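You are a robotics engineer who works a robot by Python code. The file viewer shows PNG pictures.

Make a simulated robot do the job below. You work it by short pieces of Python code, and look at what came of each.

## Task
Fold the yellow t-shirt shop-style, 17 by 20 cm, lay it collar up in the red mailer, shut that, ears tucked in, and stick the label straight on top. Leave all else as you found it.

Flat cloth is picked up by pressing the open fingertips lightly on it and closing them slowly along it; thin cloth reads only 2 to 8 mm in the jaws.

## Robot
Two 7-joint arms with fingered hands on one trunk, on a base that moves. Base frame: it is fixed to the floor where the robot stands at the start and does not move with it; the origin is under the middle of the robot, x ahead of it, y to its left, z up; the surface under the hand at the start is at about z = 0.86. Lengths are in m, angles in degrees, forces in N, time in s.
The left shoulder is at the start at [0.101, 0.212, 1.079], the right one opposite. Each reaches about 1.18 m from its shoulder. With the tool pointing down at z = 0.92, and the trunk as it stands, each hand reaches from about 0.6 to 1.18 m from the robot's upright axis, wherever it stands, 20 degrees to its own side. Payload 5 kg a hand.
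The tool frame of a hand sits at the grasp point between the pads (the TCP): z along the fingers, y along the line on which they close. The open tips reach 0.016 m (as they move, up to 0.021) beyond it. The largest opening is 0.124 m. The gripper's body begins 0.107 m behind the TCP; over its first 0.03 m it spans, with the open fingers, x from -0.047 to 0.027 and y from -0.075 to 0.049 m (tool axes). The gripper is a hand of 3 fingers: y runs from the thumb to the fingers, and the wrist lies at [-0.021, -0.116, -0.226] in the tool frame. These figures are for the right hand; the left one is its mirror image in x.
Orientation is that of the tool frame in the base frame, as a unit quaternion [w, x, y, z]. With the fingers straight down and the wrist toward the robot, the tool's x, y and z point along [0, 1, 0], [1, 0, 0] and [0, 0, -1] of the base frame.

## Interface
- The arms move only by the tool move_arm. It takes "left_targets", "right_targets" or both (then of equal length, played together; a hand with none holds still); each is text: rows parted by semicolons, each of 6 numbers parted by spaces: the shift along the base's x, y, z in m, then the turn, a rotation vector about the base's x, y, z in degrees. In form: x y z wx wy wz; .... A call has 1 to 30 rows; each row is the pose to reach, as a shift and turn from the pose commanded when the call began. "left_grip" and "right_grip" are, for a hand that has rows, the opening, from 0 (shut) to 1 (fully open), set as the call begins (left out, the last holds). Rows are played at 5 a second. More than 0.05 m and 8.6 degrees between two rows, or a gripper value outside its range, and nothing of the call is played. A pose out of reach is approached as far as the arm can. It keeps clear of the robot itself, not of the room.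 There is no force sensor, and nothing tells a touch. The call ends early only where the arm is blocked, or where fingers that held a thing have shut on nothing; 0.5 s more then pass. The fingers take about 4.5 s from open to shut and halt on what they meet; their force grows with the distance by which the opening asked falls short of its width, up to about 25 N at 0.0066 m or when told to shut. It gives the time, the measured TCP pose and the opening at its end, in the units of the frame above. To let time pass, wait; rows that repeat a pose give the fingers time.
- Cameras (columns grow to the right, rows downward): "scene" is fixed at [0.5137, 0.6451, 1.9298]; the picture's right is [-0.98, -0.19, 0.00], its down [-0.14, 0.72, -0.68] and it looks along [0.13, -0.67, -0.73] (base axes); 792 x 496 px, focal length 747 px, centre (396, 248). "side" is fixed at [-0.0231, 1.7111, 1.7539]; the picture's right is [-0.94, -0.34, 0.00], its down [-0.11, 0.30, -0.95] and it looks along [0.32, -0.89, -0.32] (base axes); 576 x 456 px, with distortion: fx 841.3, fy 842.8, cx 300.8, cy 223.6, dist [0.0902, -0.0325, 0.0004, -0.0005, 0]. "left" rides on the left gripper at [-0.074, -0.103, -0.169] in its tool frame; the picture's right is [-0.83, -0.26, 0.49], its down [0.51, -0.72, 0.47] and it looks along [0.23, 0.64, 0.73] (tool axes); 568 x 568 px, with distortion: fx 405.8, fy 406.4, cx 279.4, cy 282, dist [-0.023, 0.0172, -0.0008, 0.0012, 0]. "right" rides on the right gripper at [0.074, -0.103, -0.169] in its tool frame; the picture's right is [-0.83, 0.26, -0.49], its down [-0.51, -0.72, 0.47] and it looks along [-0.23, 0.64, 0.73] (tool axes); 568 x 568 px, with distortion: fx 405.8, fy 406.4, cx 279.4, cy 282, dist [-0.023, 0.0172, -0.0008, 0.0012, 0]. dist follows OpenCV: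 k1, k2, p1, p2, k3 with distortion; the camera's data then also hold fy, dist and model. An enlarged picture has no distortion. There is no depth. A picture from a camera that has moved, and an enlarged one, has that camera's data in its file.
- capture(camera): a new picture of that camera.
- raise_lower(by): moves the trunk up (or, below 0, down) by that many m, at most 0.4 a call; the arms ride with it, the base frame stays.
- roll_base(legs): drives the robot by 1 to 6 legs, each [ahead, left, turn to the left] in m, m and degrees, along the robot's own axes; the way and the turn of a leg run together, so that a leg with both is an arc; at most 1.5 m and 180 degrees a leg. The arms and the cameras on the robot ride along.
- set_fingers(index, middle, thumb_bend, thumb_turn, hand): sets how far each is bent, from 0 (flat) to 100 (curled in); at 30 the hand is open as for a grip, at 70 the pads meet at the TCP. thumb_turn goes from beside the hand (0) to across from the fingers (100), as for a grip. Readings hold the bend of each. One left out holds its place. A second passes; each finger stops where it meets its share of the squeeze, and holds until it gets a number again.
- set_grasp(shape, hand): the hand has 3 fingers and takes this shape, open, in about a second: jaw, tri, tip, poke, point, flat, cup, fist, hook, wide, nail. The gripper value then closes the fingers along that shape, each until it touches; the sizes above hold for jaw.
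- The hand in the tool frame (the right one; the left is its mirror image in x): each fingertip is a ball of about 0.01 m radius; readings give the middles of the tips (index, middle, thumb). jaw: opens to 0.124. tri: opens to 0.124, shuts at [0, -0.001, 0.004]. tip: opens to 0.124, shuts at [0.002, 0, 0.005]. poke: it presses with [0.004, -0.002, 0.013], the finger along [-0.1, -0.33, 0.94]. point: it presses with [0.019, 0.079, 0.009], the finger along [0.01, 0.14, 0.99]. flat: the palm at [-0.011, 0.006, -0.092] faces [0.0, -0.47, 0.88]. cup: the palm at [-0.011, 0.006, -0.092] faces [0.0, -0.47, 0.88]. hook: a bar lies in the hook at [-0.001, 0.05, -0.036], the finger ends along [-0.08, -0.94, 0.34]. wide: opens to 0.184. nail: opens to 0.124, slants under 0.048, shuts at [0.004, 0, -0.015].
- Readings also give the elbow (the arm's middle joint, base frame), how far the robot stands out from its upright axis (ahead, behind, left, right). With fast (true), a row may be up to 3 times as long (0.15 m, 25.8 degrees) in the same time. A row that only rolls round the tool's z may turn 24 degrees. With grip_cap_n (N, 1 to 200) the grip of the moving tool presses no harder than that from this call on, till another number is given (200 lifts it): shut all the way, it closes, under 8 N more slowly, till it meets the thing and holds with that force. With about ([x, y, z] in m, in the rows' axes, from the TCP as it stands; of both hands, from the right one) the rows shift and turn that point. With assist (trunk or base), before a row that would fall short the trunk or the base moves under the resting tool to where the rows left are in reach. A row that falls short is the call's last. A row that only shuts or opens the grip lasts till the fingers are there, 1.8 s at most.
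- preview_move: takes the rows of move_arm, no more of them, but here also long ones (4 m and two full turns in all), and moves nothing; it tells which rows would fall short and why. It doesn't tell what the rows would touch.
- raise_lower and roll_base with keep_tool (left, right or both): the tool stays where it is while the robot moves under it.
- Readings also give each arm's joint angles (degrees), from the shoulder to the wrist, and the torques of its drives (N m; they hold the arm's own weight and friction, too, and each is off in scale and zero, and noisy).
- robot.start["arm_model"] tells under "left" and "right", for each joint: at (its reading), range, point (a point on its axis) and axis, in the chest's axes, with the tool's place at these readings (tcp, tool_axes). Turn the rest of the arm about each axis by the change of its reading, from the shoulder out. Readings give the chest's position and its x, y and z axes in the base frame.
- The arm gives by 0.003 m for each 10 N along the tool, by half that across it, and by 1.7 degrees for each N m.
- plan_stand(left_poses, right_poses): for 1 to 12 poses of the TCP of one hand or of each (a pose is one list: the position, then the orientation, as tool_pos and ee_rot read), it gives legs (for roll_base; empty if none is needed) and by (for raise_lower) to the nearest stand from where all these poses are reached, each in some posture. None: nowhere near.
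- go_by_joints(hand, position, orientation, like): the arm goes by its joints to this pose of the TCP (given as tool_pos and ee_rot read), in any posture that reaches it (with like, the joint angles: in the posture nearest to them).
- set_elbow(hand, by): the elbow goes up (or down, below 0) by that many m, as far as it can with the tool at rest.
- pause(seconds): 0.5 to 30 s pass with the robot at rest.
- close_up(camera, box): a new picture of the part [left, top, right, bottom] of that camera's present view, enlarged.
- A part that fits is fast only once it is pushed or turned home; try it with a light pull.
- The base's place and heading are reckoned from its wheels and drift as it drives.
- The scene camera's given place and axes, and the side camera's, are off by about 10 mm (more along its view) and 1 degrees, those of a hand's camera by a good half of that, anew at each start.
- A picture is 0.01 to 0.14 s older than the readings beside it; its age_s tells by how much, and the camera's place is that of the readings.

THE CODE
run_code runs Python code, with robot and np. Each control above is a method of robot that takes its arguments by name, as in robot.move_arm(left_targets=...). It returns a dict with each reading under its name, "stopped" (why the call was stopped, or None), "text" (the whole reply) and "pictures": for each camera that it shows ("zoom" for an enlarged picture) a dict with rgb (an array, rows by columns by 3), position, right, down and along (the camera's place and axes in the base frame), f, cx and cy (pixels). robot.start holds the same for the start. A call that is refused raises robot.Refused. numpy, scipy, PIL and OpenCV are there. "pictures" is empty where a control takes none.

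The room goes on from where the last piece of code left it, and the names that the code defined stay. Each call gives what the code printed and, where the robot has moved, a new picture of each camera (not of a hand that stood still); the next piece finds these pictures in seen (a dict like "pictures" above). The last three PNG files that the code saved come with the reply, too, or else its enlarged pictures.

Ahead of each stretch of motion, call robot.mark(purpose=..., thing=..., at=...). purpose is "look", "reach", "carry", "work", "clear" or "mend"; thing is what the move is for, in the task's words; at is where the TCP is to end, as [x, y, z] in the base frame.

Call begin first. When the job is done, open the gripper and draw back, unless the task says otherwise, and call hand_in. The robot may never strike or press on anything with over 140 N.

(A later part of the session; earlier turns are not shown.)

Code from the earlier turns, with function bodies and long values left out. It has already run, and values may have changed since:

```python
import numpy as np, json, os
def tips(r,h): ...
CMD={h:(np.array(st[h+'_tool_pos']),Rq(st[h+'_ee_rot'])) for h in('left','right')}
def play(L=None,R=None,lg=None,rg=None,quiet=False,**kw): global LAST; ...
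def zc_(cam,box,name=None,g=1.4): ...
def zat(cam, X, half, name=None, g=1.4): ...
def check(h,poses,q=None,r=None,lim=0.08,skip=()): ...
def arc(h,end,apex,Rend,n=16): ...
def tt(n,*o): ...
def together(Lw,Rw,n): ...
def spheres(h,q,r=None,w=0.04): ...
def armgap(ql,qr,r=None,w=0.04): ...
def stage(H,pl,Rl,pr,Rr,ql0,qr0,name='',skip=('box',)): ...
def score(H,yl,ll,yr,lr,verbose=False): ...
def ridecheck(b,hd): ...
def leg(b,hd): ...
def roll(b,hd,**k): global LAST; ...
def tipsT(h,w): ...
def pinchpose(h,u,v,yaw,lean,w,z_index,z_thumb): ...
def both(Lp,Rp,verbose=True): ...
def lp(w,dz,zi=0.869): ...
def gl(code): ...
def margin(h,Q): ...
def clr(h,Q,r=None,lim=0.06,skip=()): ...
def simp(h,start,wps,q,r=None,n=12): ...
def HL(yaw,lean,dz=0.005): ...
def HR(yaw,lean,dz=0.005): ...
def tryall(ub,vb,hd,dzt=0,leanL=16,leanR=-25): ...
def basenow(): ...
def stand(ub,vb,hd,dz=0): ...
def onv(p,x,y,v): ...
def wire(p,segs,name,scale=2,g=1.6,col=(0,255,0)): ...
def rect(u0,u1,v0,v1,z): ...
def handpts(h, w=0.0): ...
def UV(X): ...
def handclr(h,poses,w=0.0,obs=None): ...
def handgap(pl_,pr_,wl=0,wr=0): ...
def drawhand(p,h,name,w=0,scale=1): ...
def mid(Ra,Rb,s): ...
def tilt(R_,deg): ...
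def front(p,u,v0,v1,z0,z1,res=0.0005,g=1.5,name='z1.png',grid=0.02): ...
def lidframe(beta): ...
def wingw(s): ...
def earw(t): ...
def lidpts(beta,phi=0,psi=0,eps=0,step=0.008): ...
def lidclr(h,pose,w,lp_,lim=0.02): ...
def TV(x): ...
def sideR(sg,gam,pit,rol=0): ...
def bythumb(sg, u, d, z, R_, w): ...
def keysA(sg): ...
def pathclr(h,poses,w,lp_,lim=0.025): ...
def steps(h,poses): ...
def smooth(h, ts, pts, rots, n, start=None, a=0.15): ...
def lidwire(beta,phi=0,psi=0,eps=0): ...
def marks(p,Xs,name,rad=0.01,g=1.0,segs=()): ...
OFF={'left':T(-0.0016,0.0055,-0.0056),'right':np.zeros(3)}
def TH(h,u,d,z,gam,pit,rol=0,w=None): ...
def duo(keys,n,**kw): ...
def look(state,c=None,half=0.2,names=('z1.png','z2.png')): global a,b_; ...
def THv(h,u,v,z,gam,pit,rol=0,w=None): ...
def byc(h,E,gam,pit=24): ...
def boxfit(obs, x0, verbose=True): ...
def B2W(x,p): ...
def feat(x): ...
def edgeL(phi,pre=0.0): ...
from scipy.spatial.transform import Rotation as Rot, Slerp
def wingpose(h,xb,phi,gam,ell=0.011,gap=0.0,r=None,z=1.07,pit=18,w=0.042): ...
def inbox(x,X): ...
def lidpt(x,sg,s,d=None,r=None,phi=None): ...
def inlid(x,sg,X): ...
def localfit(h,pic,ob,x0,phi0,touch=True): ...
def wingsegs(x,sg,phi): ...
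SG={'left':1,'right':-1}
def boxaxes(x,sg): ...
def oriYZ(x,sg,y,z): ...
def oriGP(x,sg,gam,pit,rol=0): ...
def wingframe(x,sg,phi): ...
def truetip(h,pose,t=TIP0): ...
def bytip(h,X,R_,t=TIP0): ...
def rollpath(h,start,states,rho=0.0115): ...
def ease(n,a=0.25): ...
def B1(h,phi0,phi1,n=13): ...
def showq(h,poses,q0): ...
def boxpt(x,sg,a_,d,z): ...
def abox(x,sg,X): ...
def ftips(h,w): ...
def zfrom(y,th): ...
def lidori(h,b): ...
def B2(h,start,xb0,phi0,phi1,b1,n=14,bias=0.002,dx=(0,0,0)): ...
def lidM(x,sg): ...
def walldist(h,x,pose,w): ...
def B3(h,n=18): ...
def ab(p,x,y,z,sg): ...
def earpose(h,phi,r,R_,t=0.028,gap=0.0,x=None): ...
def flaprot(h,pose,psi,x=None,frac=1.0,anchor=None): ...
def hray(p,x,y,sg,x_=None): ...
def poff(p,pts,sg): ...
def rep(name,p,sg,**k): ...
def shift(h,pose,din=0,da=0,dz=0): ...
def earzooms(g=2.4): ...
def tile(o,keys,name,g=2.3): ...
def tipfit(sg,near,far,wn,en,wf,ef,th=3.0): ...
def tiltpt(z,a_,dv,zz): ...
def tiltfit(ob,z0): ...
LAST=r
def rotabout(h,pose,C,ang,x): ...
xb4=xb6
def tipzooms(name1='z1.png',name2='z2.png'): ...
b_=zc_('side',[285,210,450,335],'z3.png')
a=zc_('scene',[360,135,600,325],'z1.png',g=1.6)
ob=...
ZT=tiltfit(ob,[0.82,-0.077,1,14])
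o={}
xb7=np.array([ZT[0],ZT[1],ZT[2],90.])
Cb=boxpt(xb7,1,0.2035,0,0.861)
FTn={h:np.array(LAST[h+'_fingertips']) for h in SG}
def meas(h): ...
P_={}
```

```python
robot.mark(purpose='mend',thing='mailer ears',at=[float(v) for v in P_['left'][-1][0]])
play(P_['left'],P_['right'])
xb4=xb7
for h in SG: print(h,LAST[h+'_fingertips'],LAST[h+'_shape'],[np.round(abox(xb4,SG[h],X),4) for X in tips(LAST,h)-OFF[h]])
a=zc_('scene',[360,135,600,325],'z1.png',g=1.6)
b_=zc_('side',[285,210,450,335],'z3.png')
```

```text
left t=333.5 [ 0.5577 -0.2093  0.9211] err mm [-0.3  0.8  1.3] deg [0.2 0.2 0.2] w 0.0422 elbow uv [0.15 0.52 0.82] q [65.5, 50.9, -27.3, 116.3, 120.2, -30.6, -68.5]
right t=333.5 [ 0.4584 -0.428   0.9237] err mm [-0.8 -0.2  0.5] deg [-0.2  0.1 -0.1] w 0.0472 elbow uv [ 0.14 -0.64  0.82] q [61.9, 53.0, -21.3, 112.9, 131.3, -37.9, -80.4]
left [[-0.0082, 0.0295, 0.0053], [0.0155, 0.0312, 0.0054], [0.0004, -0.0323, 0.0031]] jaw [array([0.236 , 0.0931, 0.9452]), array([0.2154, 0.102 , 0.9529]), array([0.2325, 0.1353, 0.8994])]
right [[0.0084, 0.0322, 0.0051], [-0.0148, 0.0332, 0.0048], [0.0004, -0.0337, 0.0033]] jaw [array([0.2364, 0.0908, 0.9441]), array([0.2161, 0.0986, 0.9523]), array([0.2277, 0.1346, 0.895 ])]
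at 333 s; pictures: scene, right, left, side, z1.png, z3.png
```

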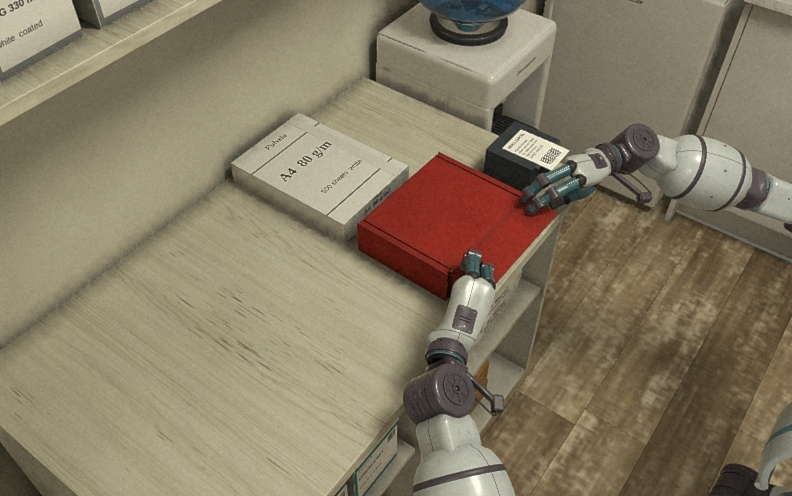

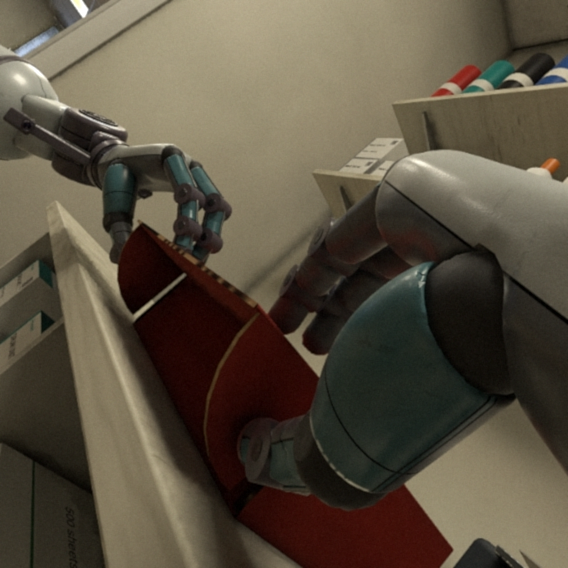

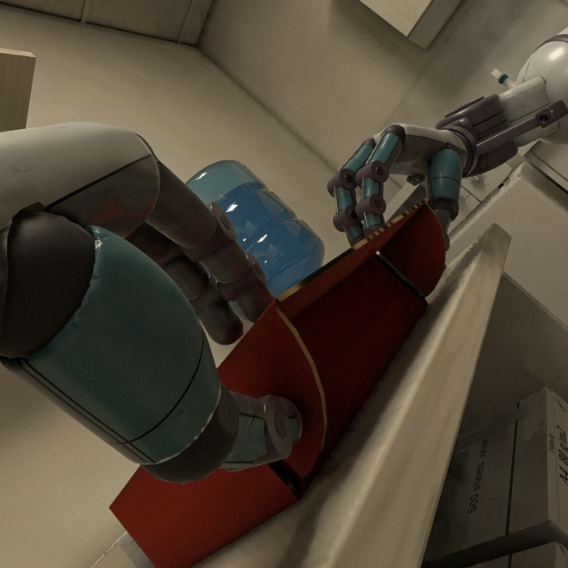

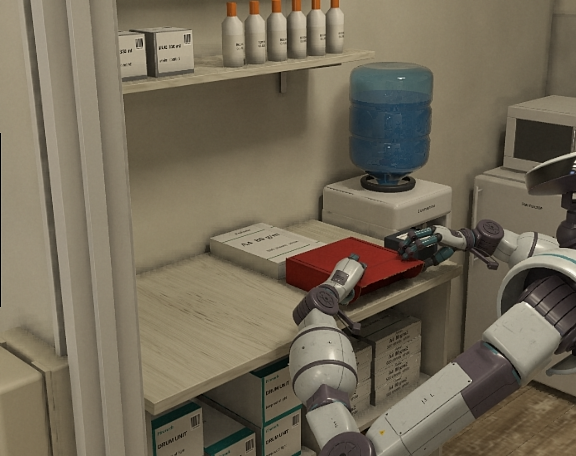

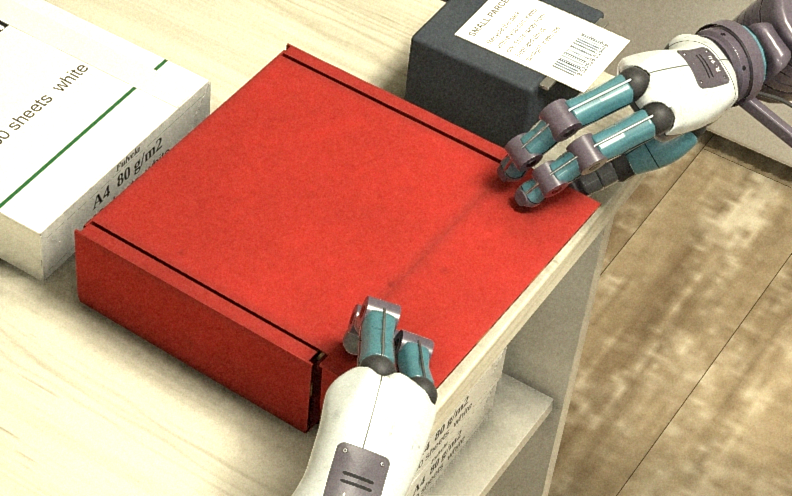

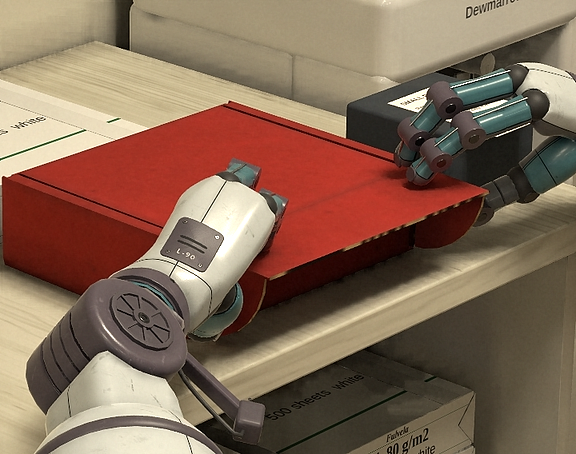

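```python
def tipzooms(name1='z1.png',name2='z2.png',hn=0.018,hf=0.024):
    o={}
    for h,oh in [('left','right'),('right','left')]:
        X=boxpt(xb4,SG[h],0.207,0.126,0.873)
        o[h+'near']=zat(h,X,hn,None); o[h+'far']=zat(oh,X,hf,None)
    tile(o,['leftnear','leftfar'],name1,g=3.4); tile(o,['rightnear','rightfar'],name2,g=3.0); return o
TZ=tipzooms()
```

```text
at 333 s; pictures: z1.png, z2.png
```

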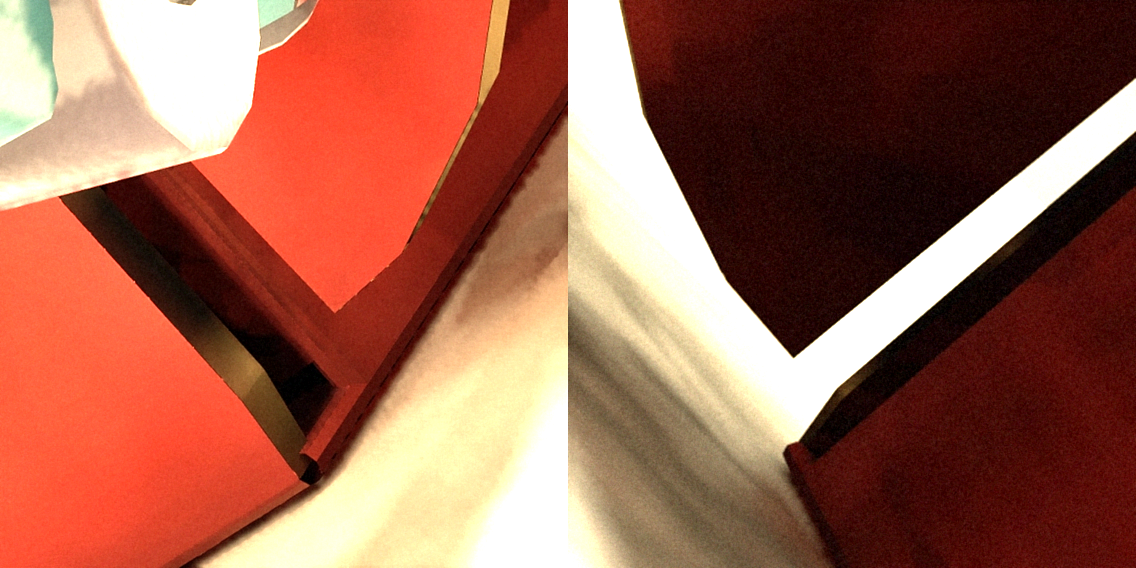

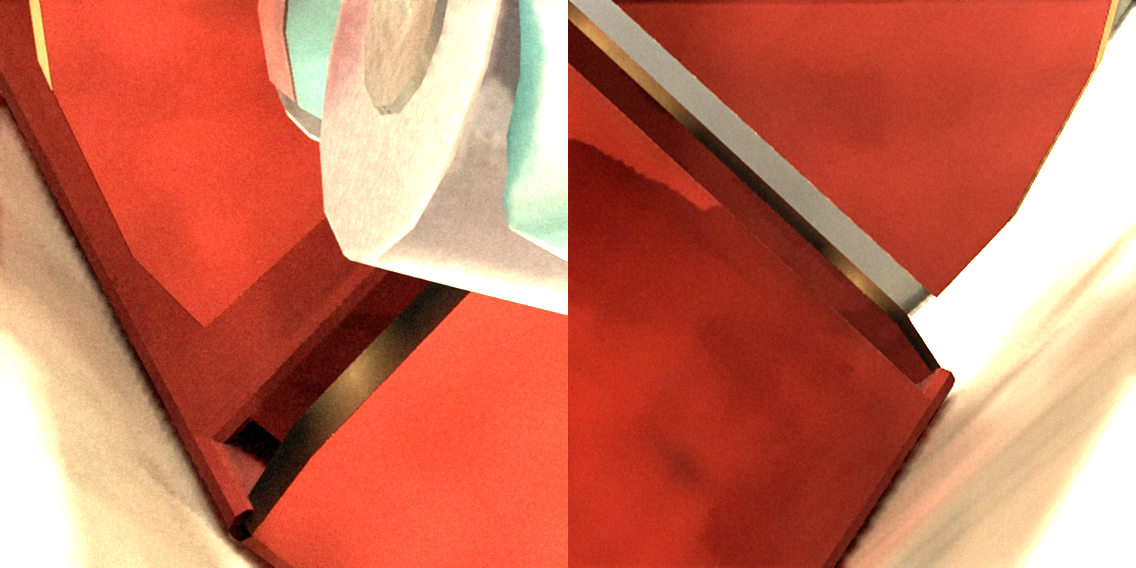

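```python
rl=tipfit(1,TZ['leftnear'],TZ['leftfar'],[(60,197),(238,398)],(337,314),[(1136-568,131),(838-568,389)],(794-568,358),th=2.8)
rr=tipfit(-1,TZ['rightnear'],TZ['rightfar'],[(470,292),(312,457)],(205,327),[(5,0),(906-568,314)],(937-568,297),th=2.8)
rep('Ln',TZ['leftnear'],1,wout=[(60,197),(238,398)],win=[(100,187),(266,373)],f1=[(140,178),(333,383)],f2=[(170,170),(345,380)])
rep('Rn',TZ['rightnear'],-1,wout=[(470,292),(312,457)],win=[(436,283),(289,433)],f1=[(392,270),(225,442)],f2=[(375,265),(213,437)])
rep('Lf',TZ['leftfar'],1,wout=[(568,131),(270,389)],f=[(568,186),(250,457)])
rep('Rf',TZ['rightfar'],-1,wout=[(5,0),(338,314)],f=[(0,62),(350,383)])
ob=[(a,(0.0,0.1305,0.937),76,233,1),(a,(0.0,0.1305,0.862),79,300,1),(a,(0.0,-0.1305,0.938),288,44,1),(a,(0.2035,0.1305,0.861),307,433,1),(a,(0.2035,0.1305,0.937),311,365,1),
(b_,(0.0,0.1305,0.937),3,179,1),(b_,(0.0,0.1305,0.862),5,264,1),(b_,(0.0,-0.1305,0.938),229,101,1)]
ZT=tiltfit(ob,[0.82,-0.077,1,0])
```

```text
tip da 7.6 dd -5.6 wall [-1.3 -4.3] z 0.865
tip da 7.5 dd -8.3 wall [-3.   1.9] z 0.868
Ln
    wout [([0.57, -0.82], np.float64(-1.1), np.float64(0.887)), ([0.57, -0.82], np.float64(-1.3), np.float64(0.871))]
    win [([0.58, -0.81], np.float64(1.2), np.float64(0.886)), ([0.58, -0.81], np.float64(1.0), np.float64(0.871))]
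    f1 [([0.59, -0.81], np.float64(3.4), np.float64(0.885)), ([0.59, -0.81], np.float64(3.7), np.float64(0.867))]
    f2 [([0.59, -0.8], np.float64(5.1), np.float64(0.884)), ([0.59, -0.81], np.float64(4.3), np.float64(0.867))]
Rn
    wout [([0.64, -0.77], np.float64(-2.9), np.float64(0.882)), ([0.64, -0.77], np.float64(-3.0), np.float64(0.868))]
    win [([0.64, -0.77], np.float64(-1.0), np.float64(0.88)), ([0.64, -0.77], np.float64(-1.0), np.float64(0.868))]
    f1 [([0.65, -0.76], np.float64(1.5), np.float64(0.879)), ([0.65, -0.76], np.float64(1.4), np.float64(0.865))]
    f2 [([0.66, -0.76], np.float64(2.4), np.float64(0.878)), ([0.65, -0.76], np.float64(2.1), np.float64(0.864))]
Lf
    wout [([0.92, 0.39], np.float64(-3.8), np.float64(0.899)), ([0.92, 0.39], np.float64(-4.3), np.float64(0.866))]
    f [([0.92, 0.39], np.float64(-7.4), np.float64(0.895)), ([0.92, 0.39], np.float64(-7.7), np.float64(0.861))]
Rf
    wout [([0.91, 0.42], np.float64(2.6), np.float64(0.907)), ([0.91, 0.42], np.float64(1.9), np.float64(0.868))]
    f [([0.91, 0.42], np.float64(-1.6), np.float64(0.904)), ([0.91, 0.42], np.float64(-1.7), np.float64(0.864))]
[ 0.8325 -0.0863 -1.1797  0.1633] [ 1.1 -1.1  1.7  3.  -0.2  0.6 -1.8  1.1 -0.1 -2.   0.4 -2.  -0.6  0.8 -0.4 -1.4]
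at 333 s; pictures: none, as the robot has not moved
```

```python
xb4=np.array([0.832,-0.086,-1.1,90.])
P_={h:[flaprot(h,shift(h,CMD[h],(-0.0012 if h=='right' else 0.0002)*f),ps) for f,ps in [(0.5,1.0),(1,3.0),(1,5.0),(1,6.2)]] for h in SG}
robot.mark(purpose='work',thing='mailer ears',at=[float(v) for v in P_['left'][-1][0]])
play(P_['left'],P_['right'])
for h in SG: print(h,LAST[h+'_fingertips'],LAST[h+'_shape'],[np.round(abox(xb4,SG[h],X),4) for X in tips(LAST,h)-OFF[h]])
```

```text
left t=334.8 [ 0.5594 -0.2097  0.9182] err mm [0.  1.3 1.7] deg [0.2 0.2 0.2] w 0.0436 elbow uv [0.15 0.51 0.8 ] q [62.2, 48.3, -24.1, 115.9, 121.8, -31.9, -77.8]
right t=334.8 [ 0.4591 -0.4295  0.9205] err mm [-1.2  0.2  0.1] deg [ 0.1  0.3 -0.1] w 0.0469 elbow uv [ 0.13 -0.63  0.8 ] q [59.1, 50.2, -18.0, 112.4, 131.5, -39.8, -87.6]
left [[-0.0097, 0.0331, 0.0051], [0.0155, 0.0312, 0.0054], [0.0004, -0.0323, 0.0031]] jaw [array([0.2433, 0.0917, 0.9443]), array([0.2222, 0.1035, 0.9517]), array([0.2336, 0.1367, 0.8967])]
right [[0.0084, 0.0322, 0.0051], [-0.0148, 0.0332, 0.0048], [-0.0001, -0.035, 0.0036]] jaw [array([0.2417, 0.0909, 0.9402]), array([0.2223, 0.0987, 0.9504]), array([0.2269, 0.1353, 0.8912])]
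at 335 s; pictures: scene, right, left, side
```

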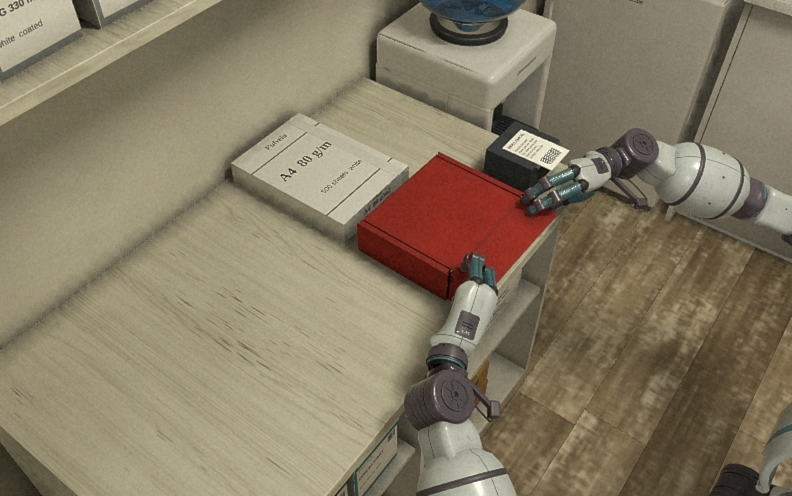

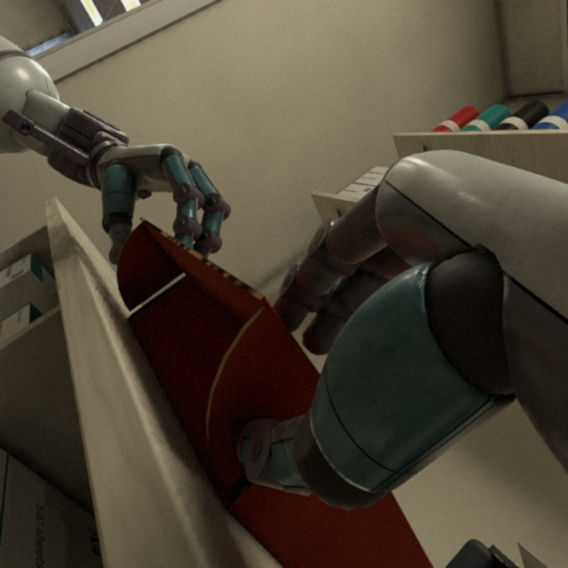

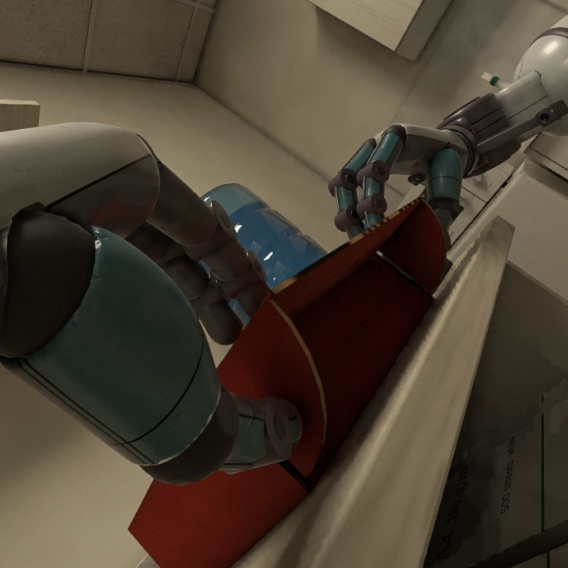

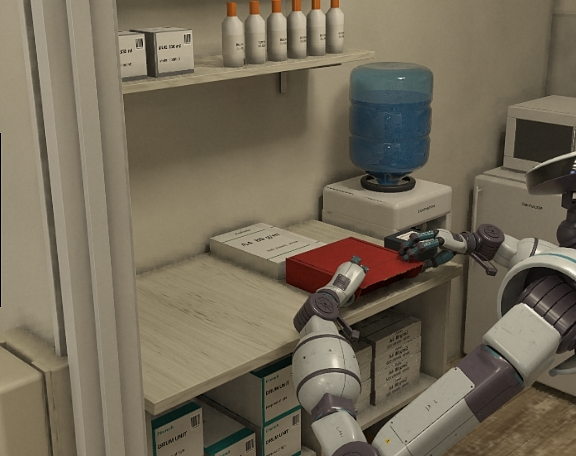

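```python
TZ=tipzooms(hn=0.014,hf=0.02)
```

```text
at 335 s; pictures: z1.png, z2.png
```

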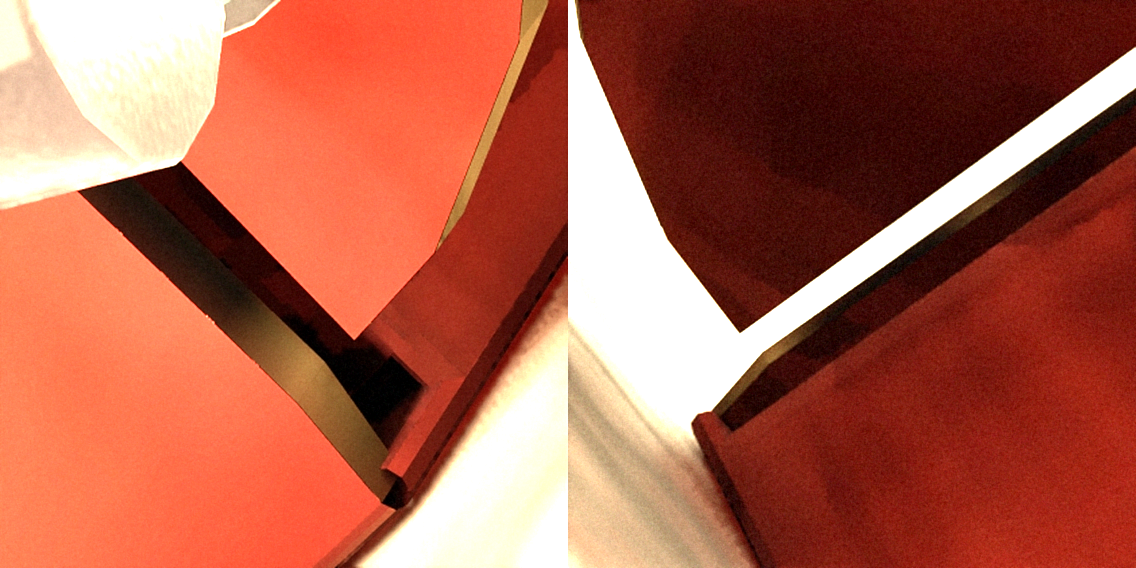

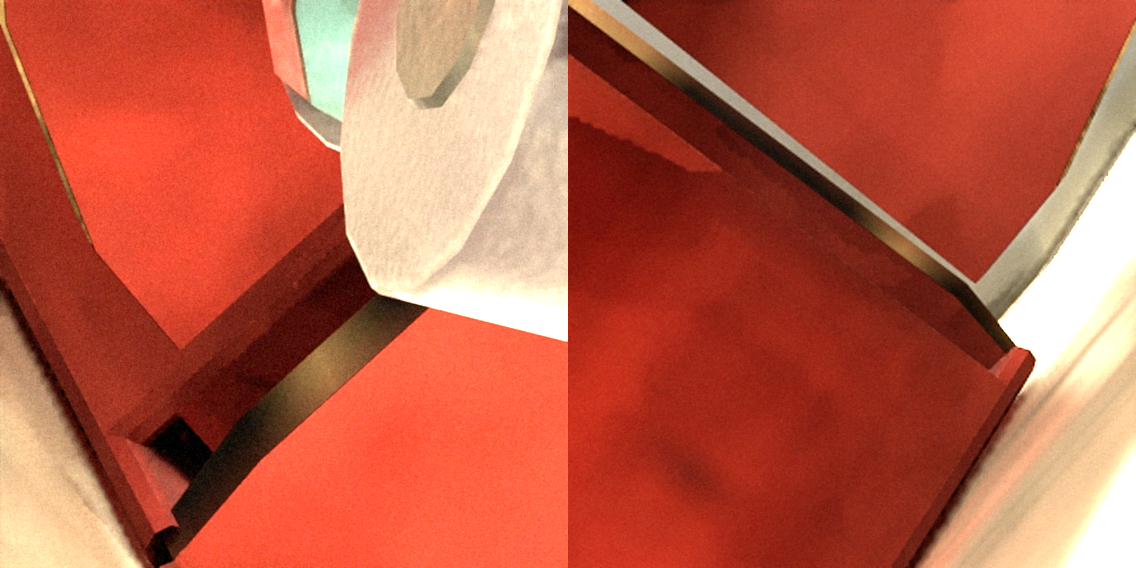

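```python
rl=tipfit(1,TZ['leftnear'],TZ['leftfar'],[(75,191),(293,397)],(355,340),[(1136-568,88),(764-568,352)],(741-568,333),th=2.8)
rr=tipfit(-1,TZ['rightnear'],TZ['rightfar'],[(429,308),(260,462)],(181,350),[(22,0),(972-568,287)],(977-568,283),th=2.8)
```

```text
tip da 4.1 dd -3.4 wall [1.8 1.3] z 0.865
tip da 4.0 dd -6.4 wall [0.4 5.6] z 0.867
at 335 s; pictures: none, as the robot has not moved
```

```python
P_={h:[flaprot(h,shift(h,CMD[h],(-0.0003 if h=='right' else 0.0014)*f),ps) for f,ps in [(0.7,1.0),(1,2.8),(1,4.0)]] for h in SG}
play(P_['left'],P_['right'])
for h in SG: print(h,LAST[h+'_fingertips'],LAST[h+'_shape'],[np.round(abox(xb4,SG[h],X),4) for X in tips(LAST,h)-OFF[h]])
```

```text
left t=335.8 [ 0.5596 -0.2116  0.917 ] err mm [-0.3  1.2  2.5] deg [-0.1  0.4  0.1] w 0.0409 elbow uv [0.14 0.49 0.78] q [60.1, 45.8, -21.6, 115.6, 122.5, -33.3, -83.2]
right t=335.8 [ 0.4608 -0.4307  0.9192] err mm [-0.5 -0.2  0.5] deg [ 0.   0.3 -0.1] w 0.0469 elbow uv [ 0.13 -0.62  0.79] q [57.8, 48.3, -16.1, 112.0, 131.3, -41.3, -92.0]
left [[-0.0076, 0.0316, 0.0054], [0.0155, 0.0312, 0.0054], [-0.0007, -0.0303, 0.0041]] jaw [array([0.2418, 0.0919, 0.9423]), array([0.2232, 0.102 , 0.9515]), array([0.2312, 0.1325, 0.8963])]
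right [[0.0084, 0.0322, 0.0051], [-0.0148, 0.0332, 0.0048], [-0.0001, -0.035, 0.0036]] jaw [array([0.241 , 0.0912, 0.9383]), array([0.2224, 0.099 , 0.9498]), array([0.2229, 0.1357, 0.8904])]
at 336 s; pictures: scene, right, left, side
```

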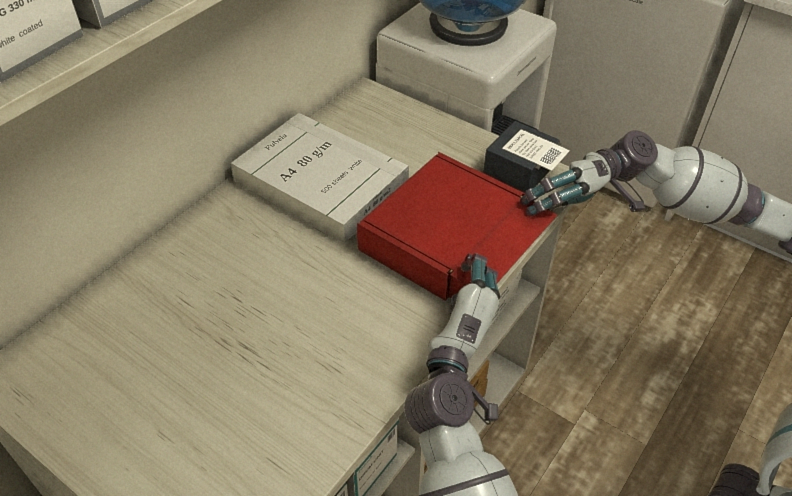

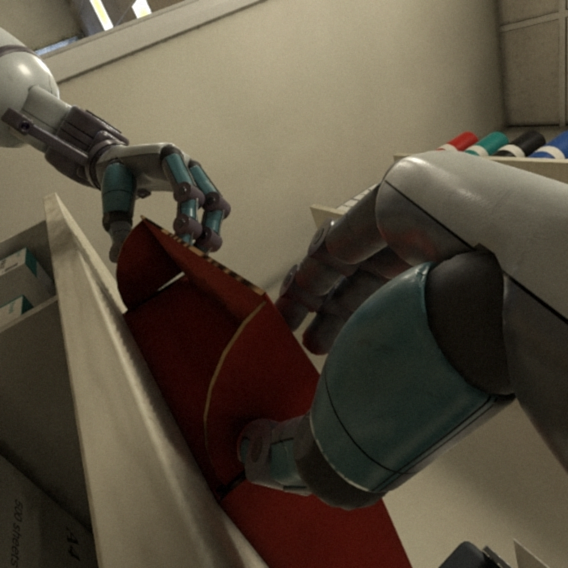

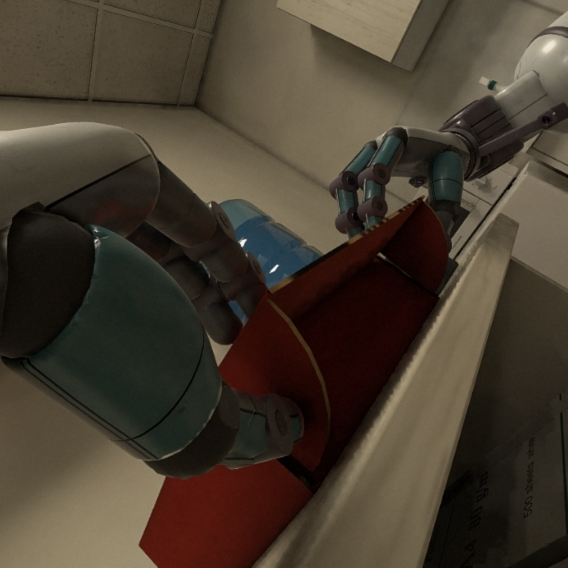

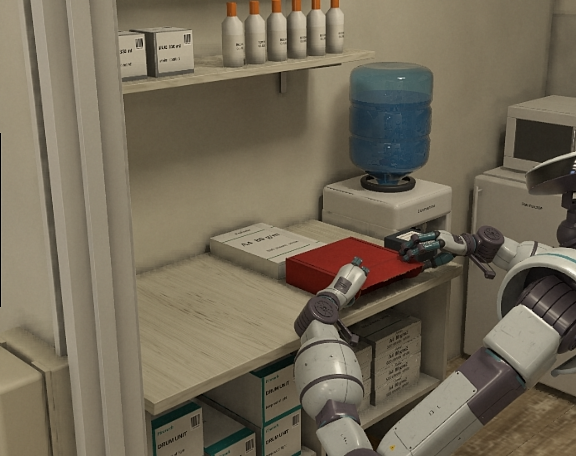

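```python
TZ=tipzooms(hn=0.014,hf=0.02)
```

```text
at 336 s; pictures: z1.png, z2.png
```

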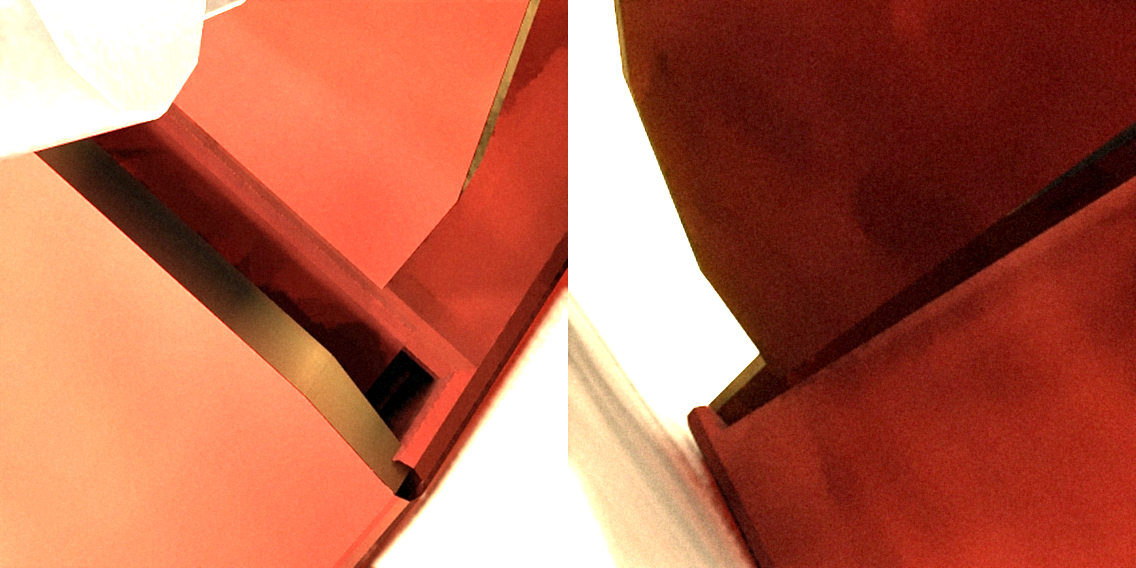

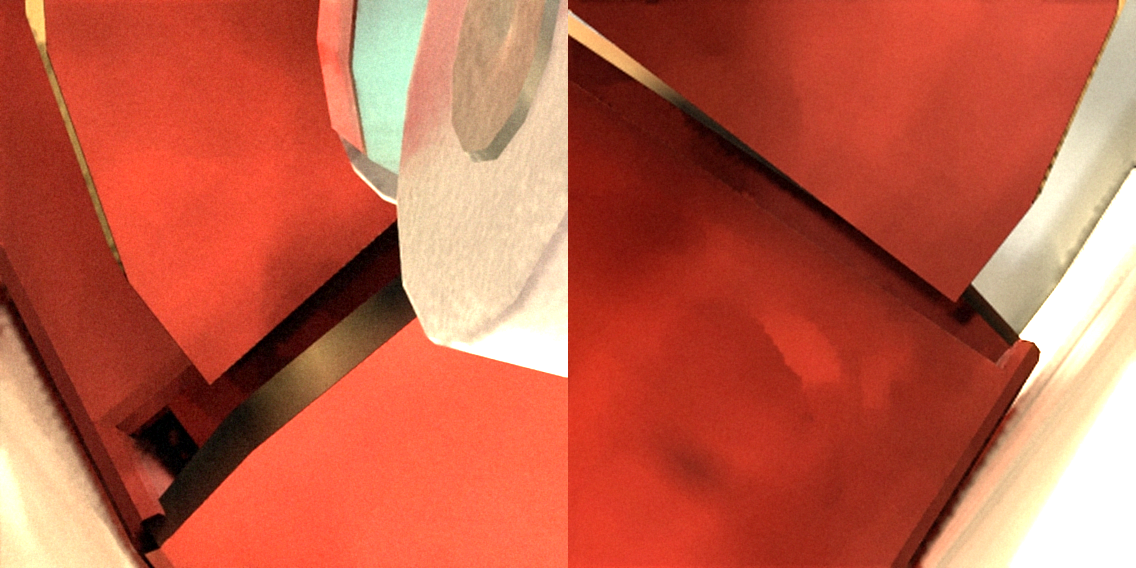

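```python
rl=tipfit(1,TZ['leftnear'],TZ['leftfar'],[(33,152),(303,394)],(383,289),[(1136-568,124),(760-568,353)],(781-568,381),th=2.8)
rr=tipfit(-1,TZ['rightnear'],TZ['rightfar'],[(416,319),(252,450)],(211,385),[(0,10),(971-568,284)],(956-568,303),th=2.8)
```

```text
tip da 1.2 dd -8.4 wall [2.1 1.1] z 0.865
tip da 1.1 dd -5.2 wall [0.4 5.7] z 0.867
at 336 s; pictures: none, as the robot has not moved
```

```python
play([shift('left',CMD['left'],d) for d in [-0.0011,-0.0017]],None)
for h in SG: print(h,LAST[h+'_fingertips'],LAST[h+'_shape'],[np.round(abox(xb4,SG[h],X),4) for X in tips(LAST,h)-OFF[h]])
```

```text
left t=336.8 [ 0.56   -0.2104  0.9172] err mm [-0.6  0.8  2.7] deg [-0.1  0.5  0.2] w 0.0432 elbow uv [0.14 0.49 0.78] q [59.9, 45.8, -21.4, 115.5, 122.6, -33.5, -83.3]
left [[-0.0089, 0.0312, 0.005], [0.0155, 0.0312, 0.0054], [0.0, -0.0325, 0.0026]] jaw [array([0.2431, 0.0931, 0.9419]), array([0.2233, 0.1033, 0.9517]), array([0.2315, 0.1364, 0.8957])]
right [[0.0084, 0.0322, 0.0051], [-0.0148, 0.0332, 0.0048], [-0.0001, -0.035, 0.0036]] jaw [array([0.241 , 0.0912, 0.9382]), array([0.2224, 0.099 , 0.9497]), array([0.2229, 0.1357, 0.8903])]
at 337 s; pictures: scene, side
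```

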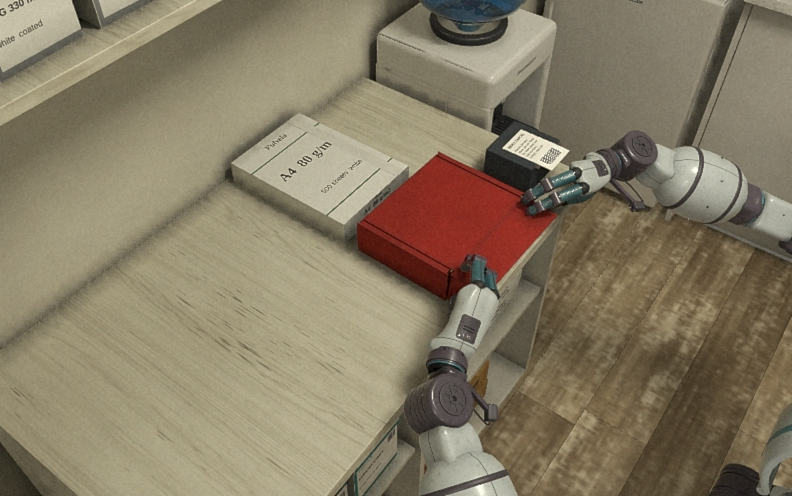

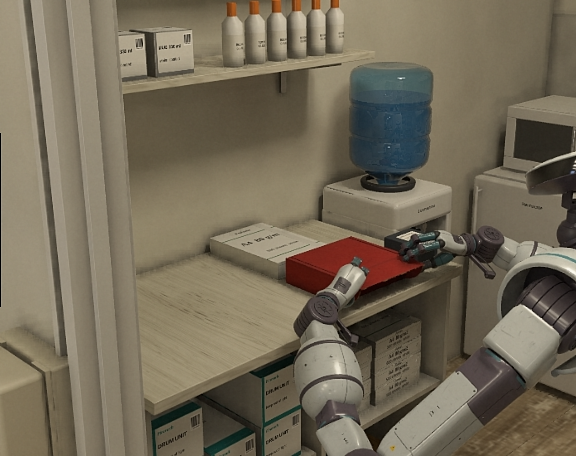

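```python
TZ=tipzooms(hn=0.014,hf=0.02)
```

```text
at 337 s; pictures: z1.png, z2.png
```

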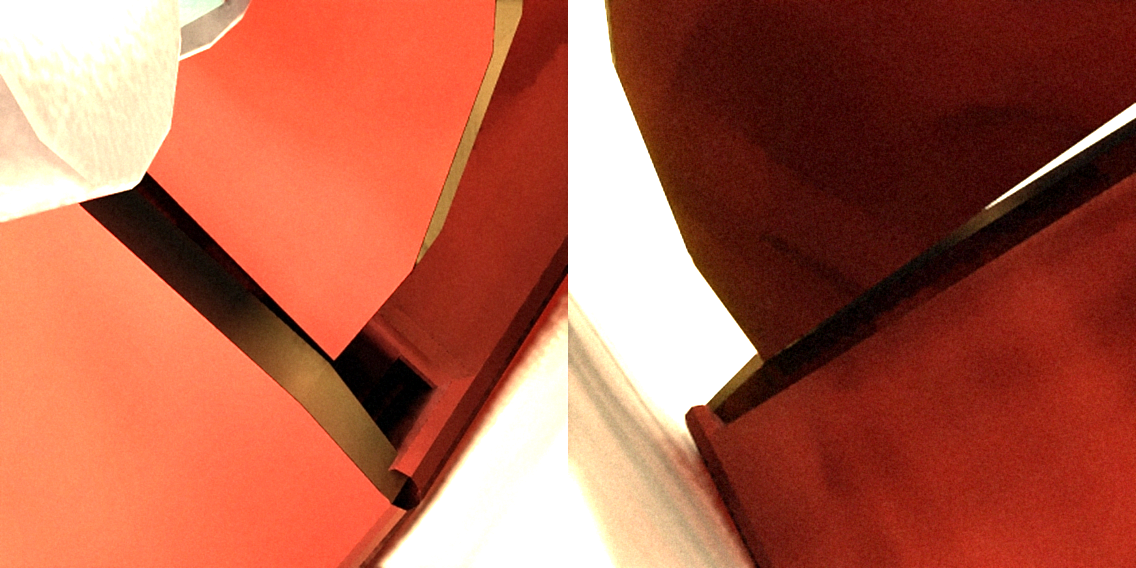

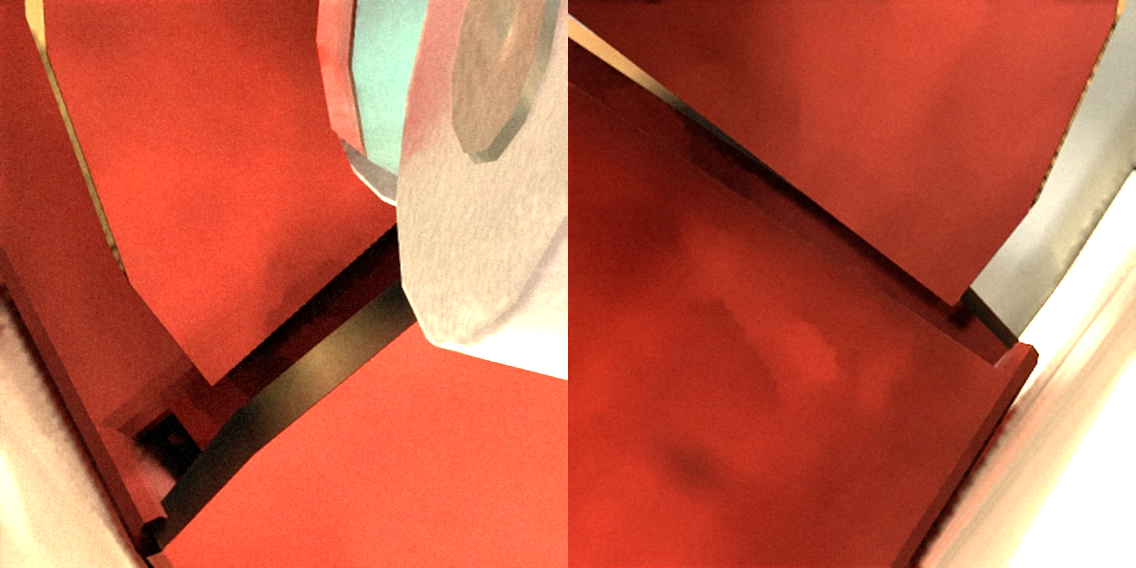

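```python
rl=tipfit(1,TZ['leftnear'],TZ['leftfar'],[(79,204),(303,404)],(334,361),[(1136-568,119),(757-568,353)],(765-568,364),th=2.8)
d0=(rl[1]+5.2)/1.65/1000; print(d0)
sched=[(0.0,0.7),(0.6,1.0),(2.2,1.1),(4.2,1.2),(6.2,1.25),(8.0,1.25)]
P_={h:[flaprot(h,shift(h,CMD[h],d0*f if h=='left' else 0.0003*ps/8),ps) for ps,f in sched] for h in SG}
for h in SG: check(h,P_[h],skip=('lid','lid2','box'))
play(P_['left'],P_['right'])
for h in SG: print(h,LAST[h+'_fingertips'],LAST[h+'_shape'],[np.round(abox(xb4,SG[h],X),4) for X in tips(LAST,h)-OFF[h]])
```

```text
tip da 1.0 dd -3.8 wall [2. 1.] z 0.865
0.000872934204290961
left q [ 57.  41. -18. 114. 124. -37. -95.] err 0.000 margin 28 (J4) {'table': (0.03, 'thumb')}
right q [  56.   44.  -13.  111.  132.  -44. -102.] err 0.000 margin 32 (J4) {'table': (0.03, 'fore'), 'disp': (0.048, 'thumb'), 'label': (0.036, 'thumb')}
left t=338.5 [ 0.5612 -0.2118  0.9151] err mm [-1.5  1.7  4.3] deg [-0.6  0.5 -0. ] w 0.0416 elbow uv [0.13 0.46 0.74] q [56.7, 40.9, -16.9, 114.6, 123.7, -37.1, -94.1]
right t=338.5 [ 0.4624 -0.4319  0.9174] err mm [-1.7 -0.4  1.8] deg [0.4 0.1 0.1] w 0.0469 elbow uv [ 0.13 -0.6   0.76] q [55.8, 44.8, -13.1, 111.2, 132.2, -44.2, -101.7]
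left [[-0.0082, 0.0316, 0.0055], [0.0155, 0.0312, 0.0054], [-0.0003, -0.0324, 0.0034]] jaw [array([0.2434, 0.0922, 0.9392]), array([0.2259, 0.1027, 0.9513]), array([0.2257, 0.1347, 0.8941])]
right [[0.0089, 0.0339, 0.0042], [-0.0148, 0.0332, 0.0048], [0.0, -0.033, 0.0042]] jaw [array([0.2431, 0.0913, 0.9364]), array([0.2249, 0.0996, 0.949 ]), array([0.2171, 0.1342, 0.8912])]
at 338 s; pictures: scene, right, left, side
```

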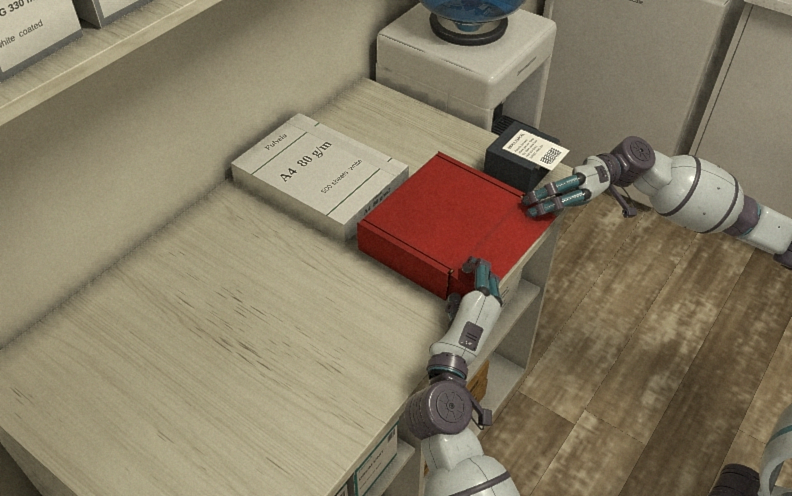

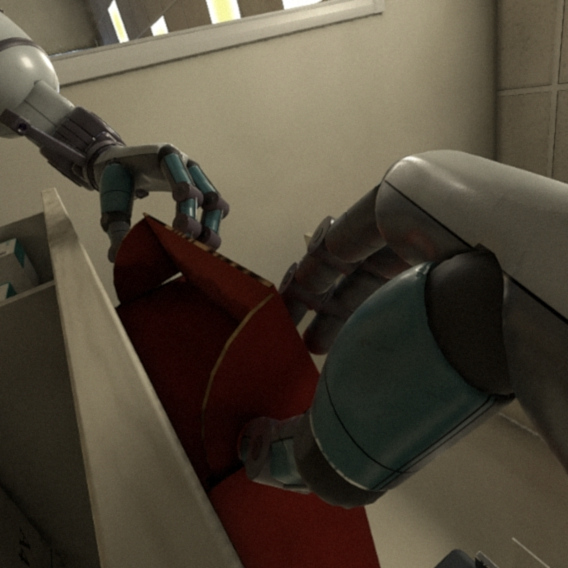

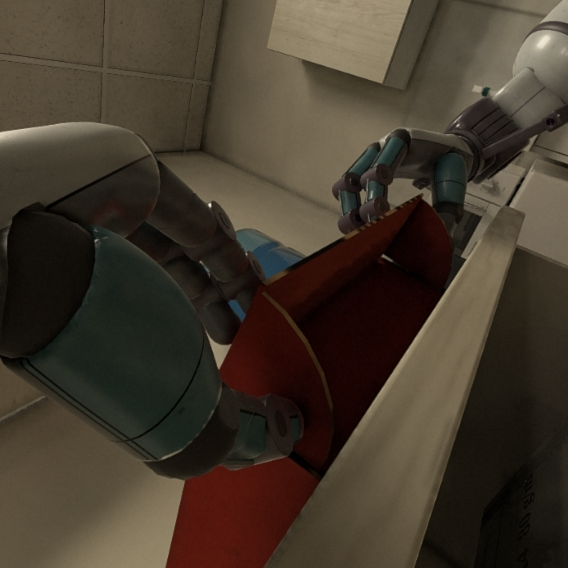

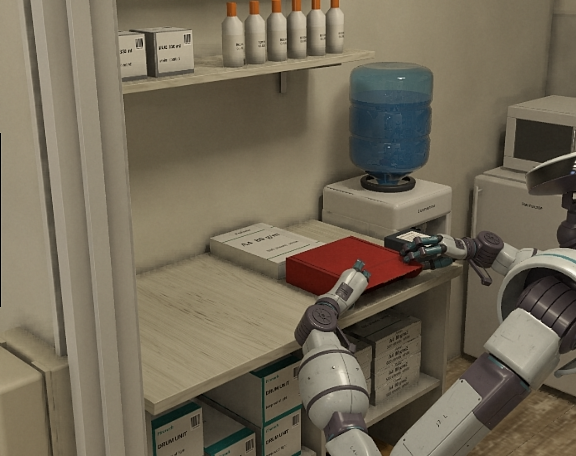

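```python
TZ=tipzooms(hn=0.024,hf=0.035)
b_=zc_('side',[275,210,440,335],'z3.png')
```

```text
at 339 s; pictures: z1.png, z2.png, z3.png
```

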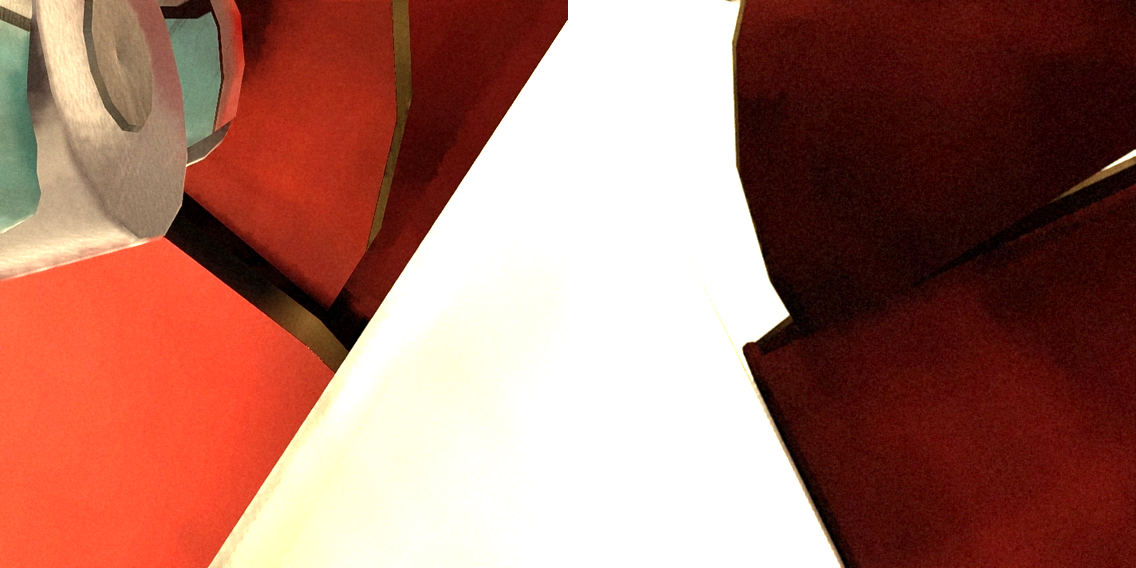

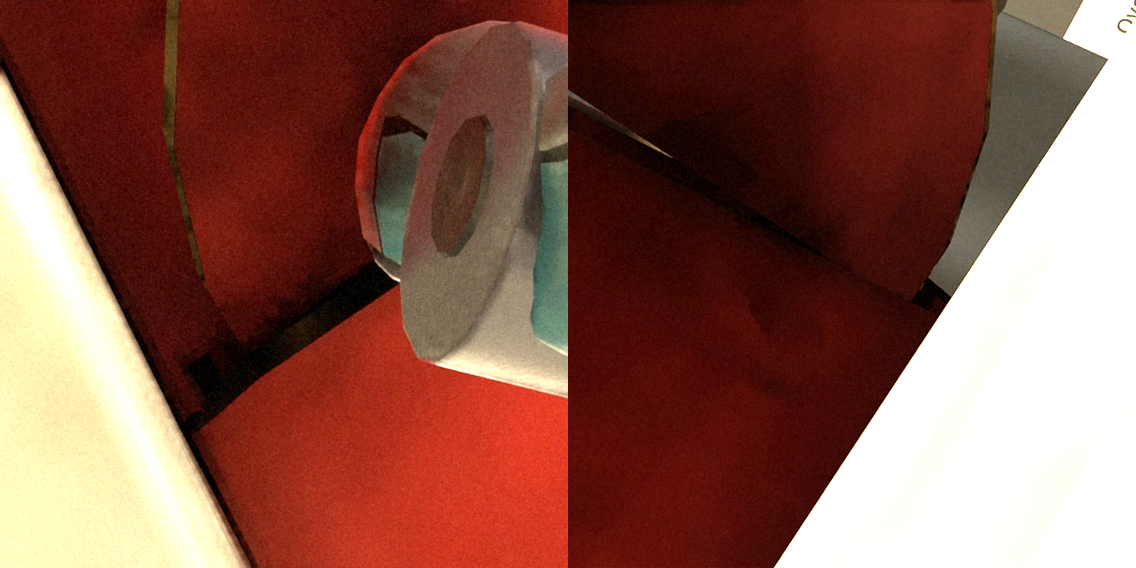

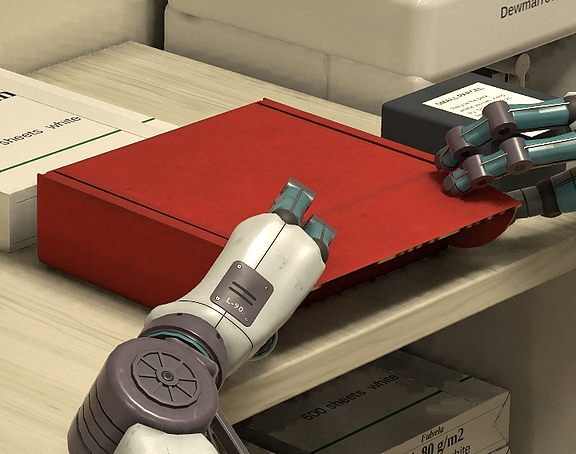

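```python
def idxmove(h,pose,da,dz,rot,din=0):
    U,O,Z=boxaxes(xb4,1); ti=ftips(h,0.044)[0]; Oh=boxaxes(xb4,SG[h])[1]
    X=truetip(h,pose,ti)-U*da+Z*dz-Oh*din
    return bytip(h,X,Rot.from_rotvec(-O*np.radians(rot))*pose[1],ti)
P_={h:[idxmove(h,CMD[h],-0.0035*min(1,f*1.4),-(0.0055 if h=='left' else 0.0065)*f,-2*f) for f in [0.2,0.5,0.8,1]] for h in SG}
for h in SG: check(h,P_[h],skip=('lid','lid2','box'))
play(P_['left'],P_['right'])
for h in SG: print(h,LAST[h+'_fingertips'],LAST[h+'_shape'],[np.round(abox(xb4,SG[h],X),4) for X in tips(LAST,h)-OFF[h]])
```

```text
left q [ 57.  41. -18. 114. 123. -37. -93.] err 0.000 margin 29 (J4) {'table': (0.025, 'thumb')}
right q [  56.   45.  -14.  110.  132.  -44. -101.] err 0.000 margin 32 (J5) {'table': (0.025, 'fore'), 'disp': (0.046, 'thumb'), 'label': (0.034, 'thumb')}
left t=340.0 [ 0.5637 -0.2134  0.9083] err mm [-1.5  1.3  3.3] deg [-0.2  0.1  0.2] w 0.0416 elbow uv [0.14 0.47 0.75] q [57.3, 42.0, -18.5, 114.2, 123.7, -36.2, -92.9]
right t=340.0 [ 0.4652 -0.4324  0.9104] err mm [-1.5  0.4  1.7] deg [ 0.2 -0.1 -0.3] w 0.0446 elbow uv [ 0.13 -0.6   0.77] q [55.9, 45.0, -13.9, 110.8, 131.6, -43.6, -100.2]
left [[-0.0085, 0.03, 0.0049], [0.0155, 0.0312, 0.0054], [-0.0003, -0.0324, 0.0034]] jaw [array([0.2401, 0.0929, 0.9313]), array([0.2219, 0.1021, 0.944 ]), array([0.2237, 0.1347, 0.8872])]
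right [[0.0076, 0.0323, 0.0048], [-0.0153, 0.0292, 0.0038], [-0.0004, -0.0326, 0.0038]] jaw [array([0.2378, 0.0913, 0.929 ]), array([0.2202, 0.102 , 0.9394]), array([0.2154, 0.1337, 0.8846])]
at 340 s; pictures: scene, right, left, side
```

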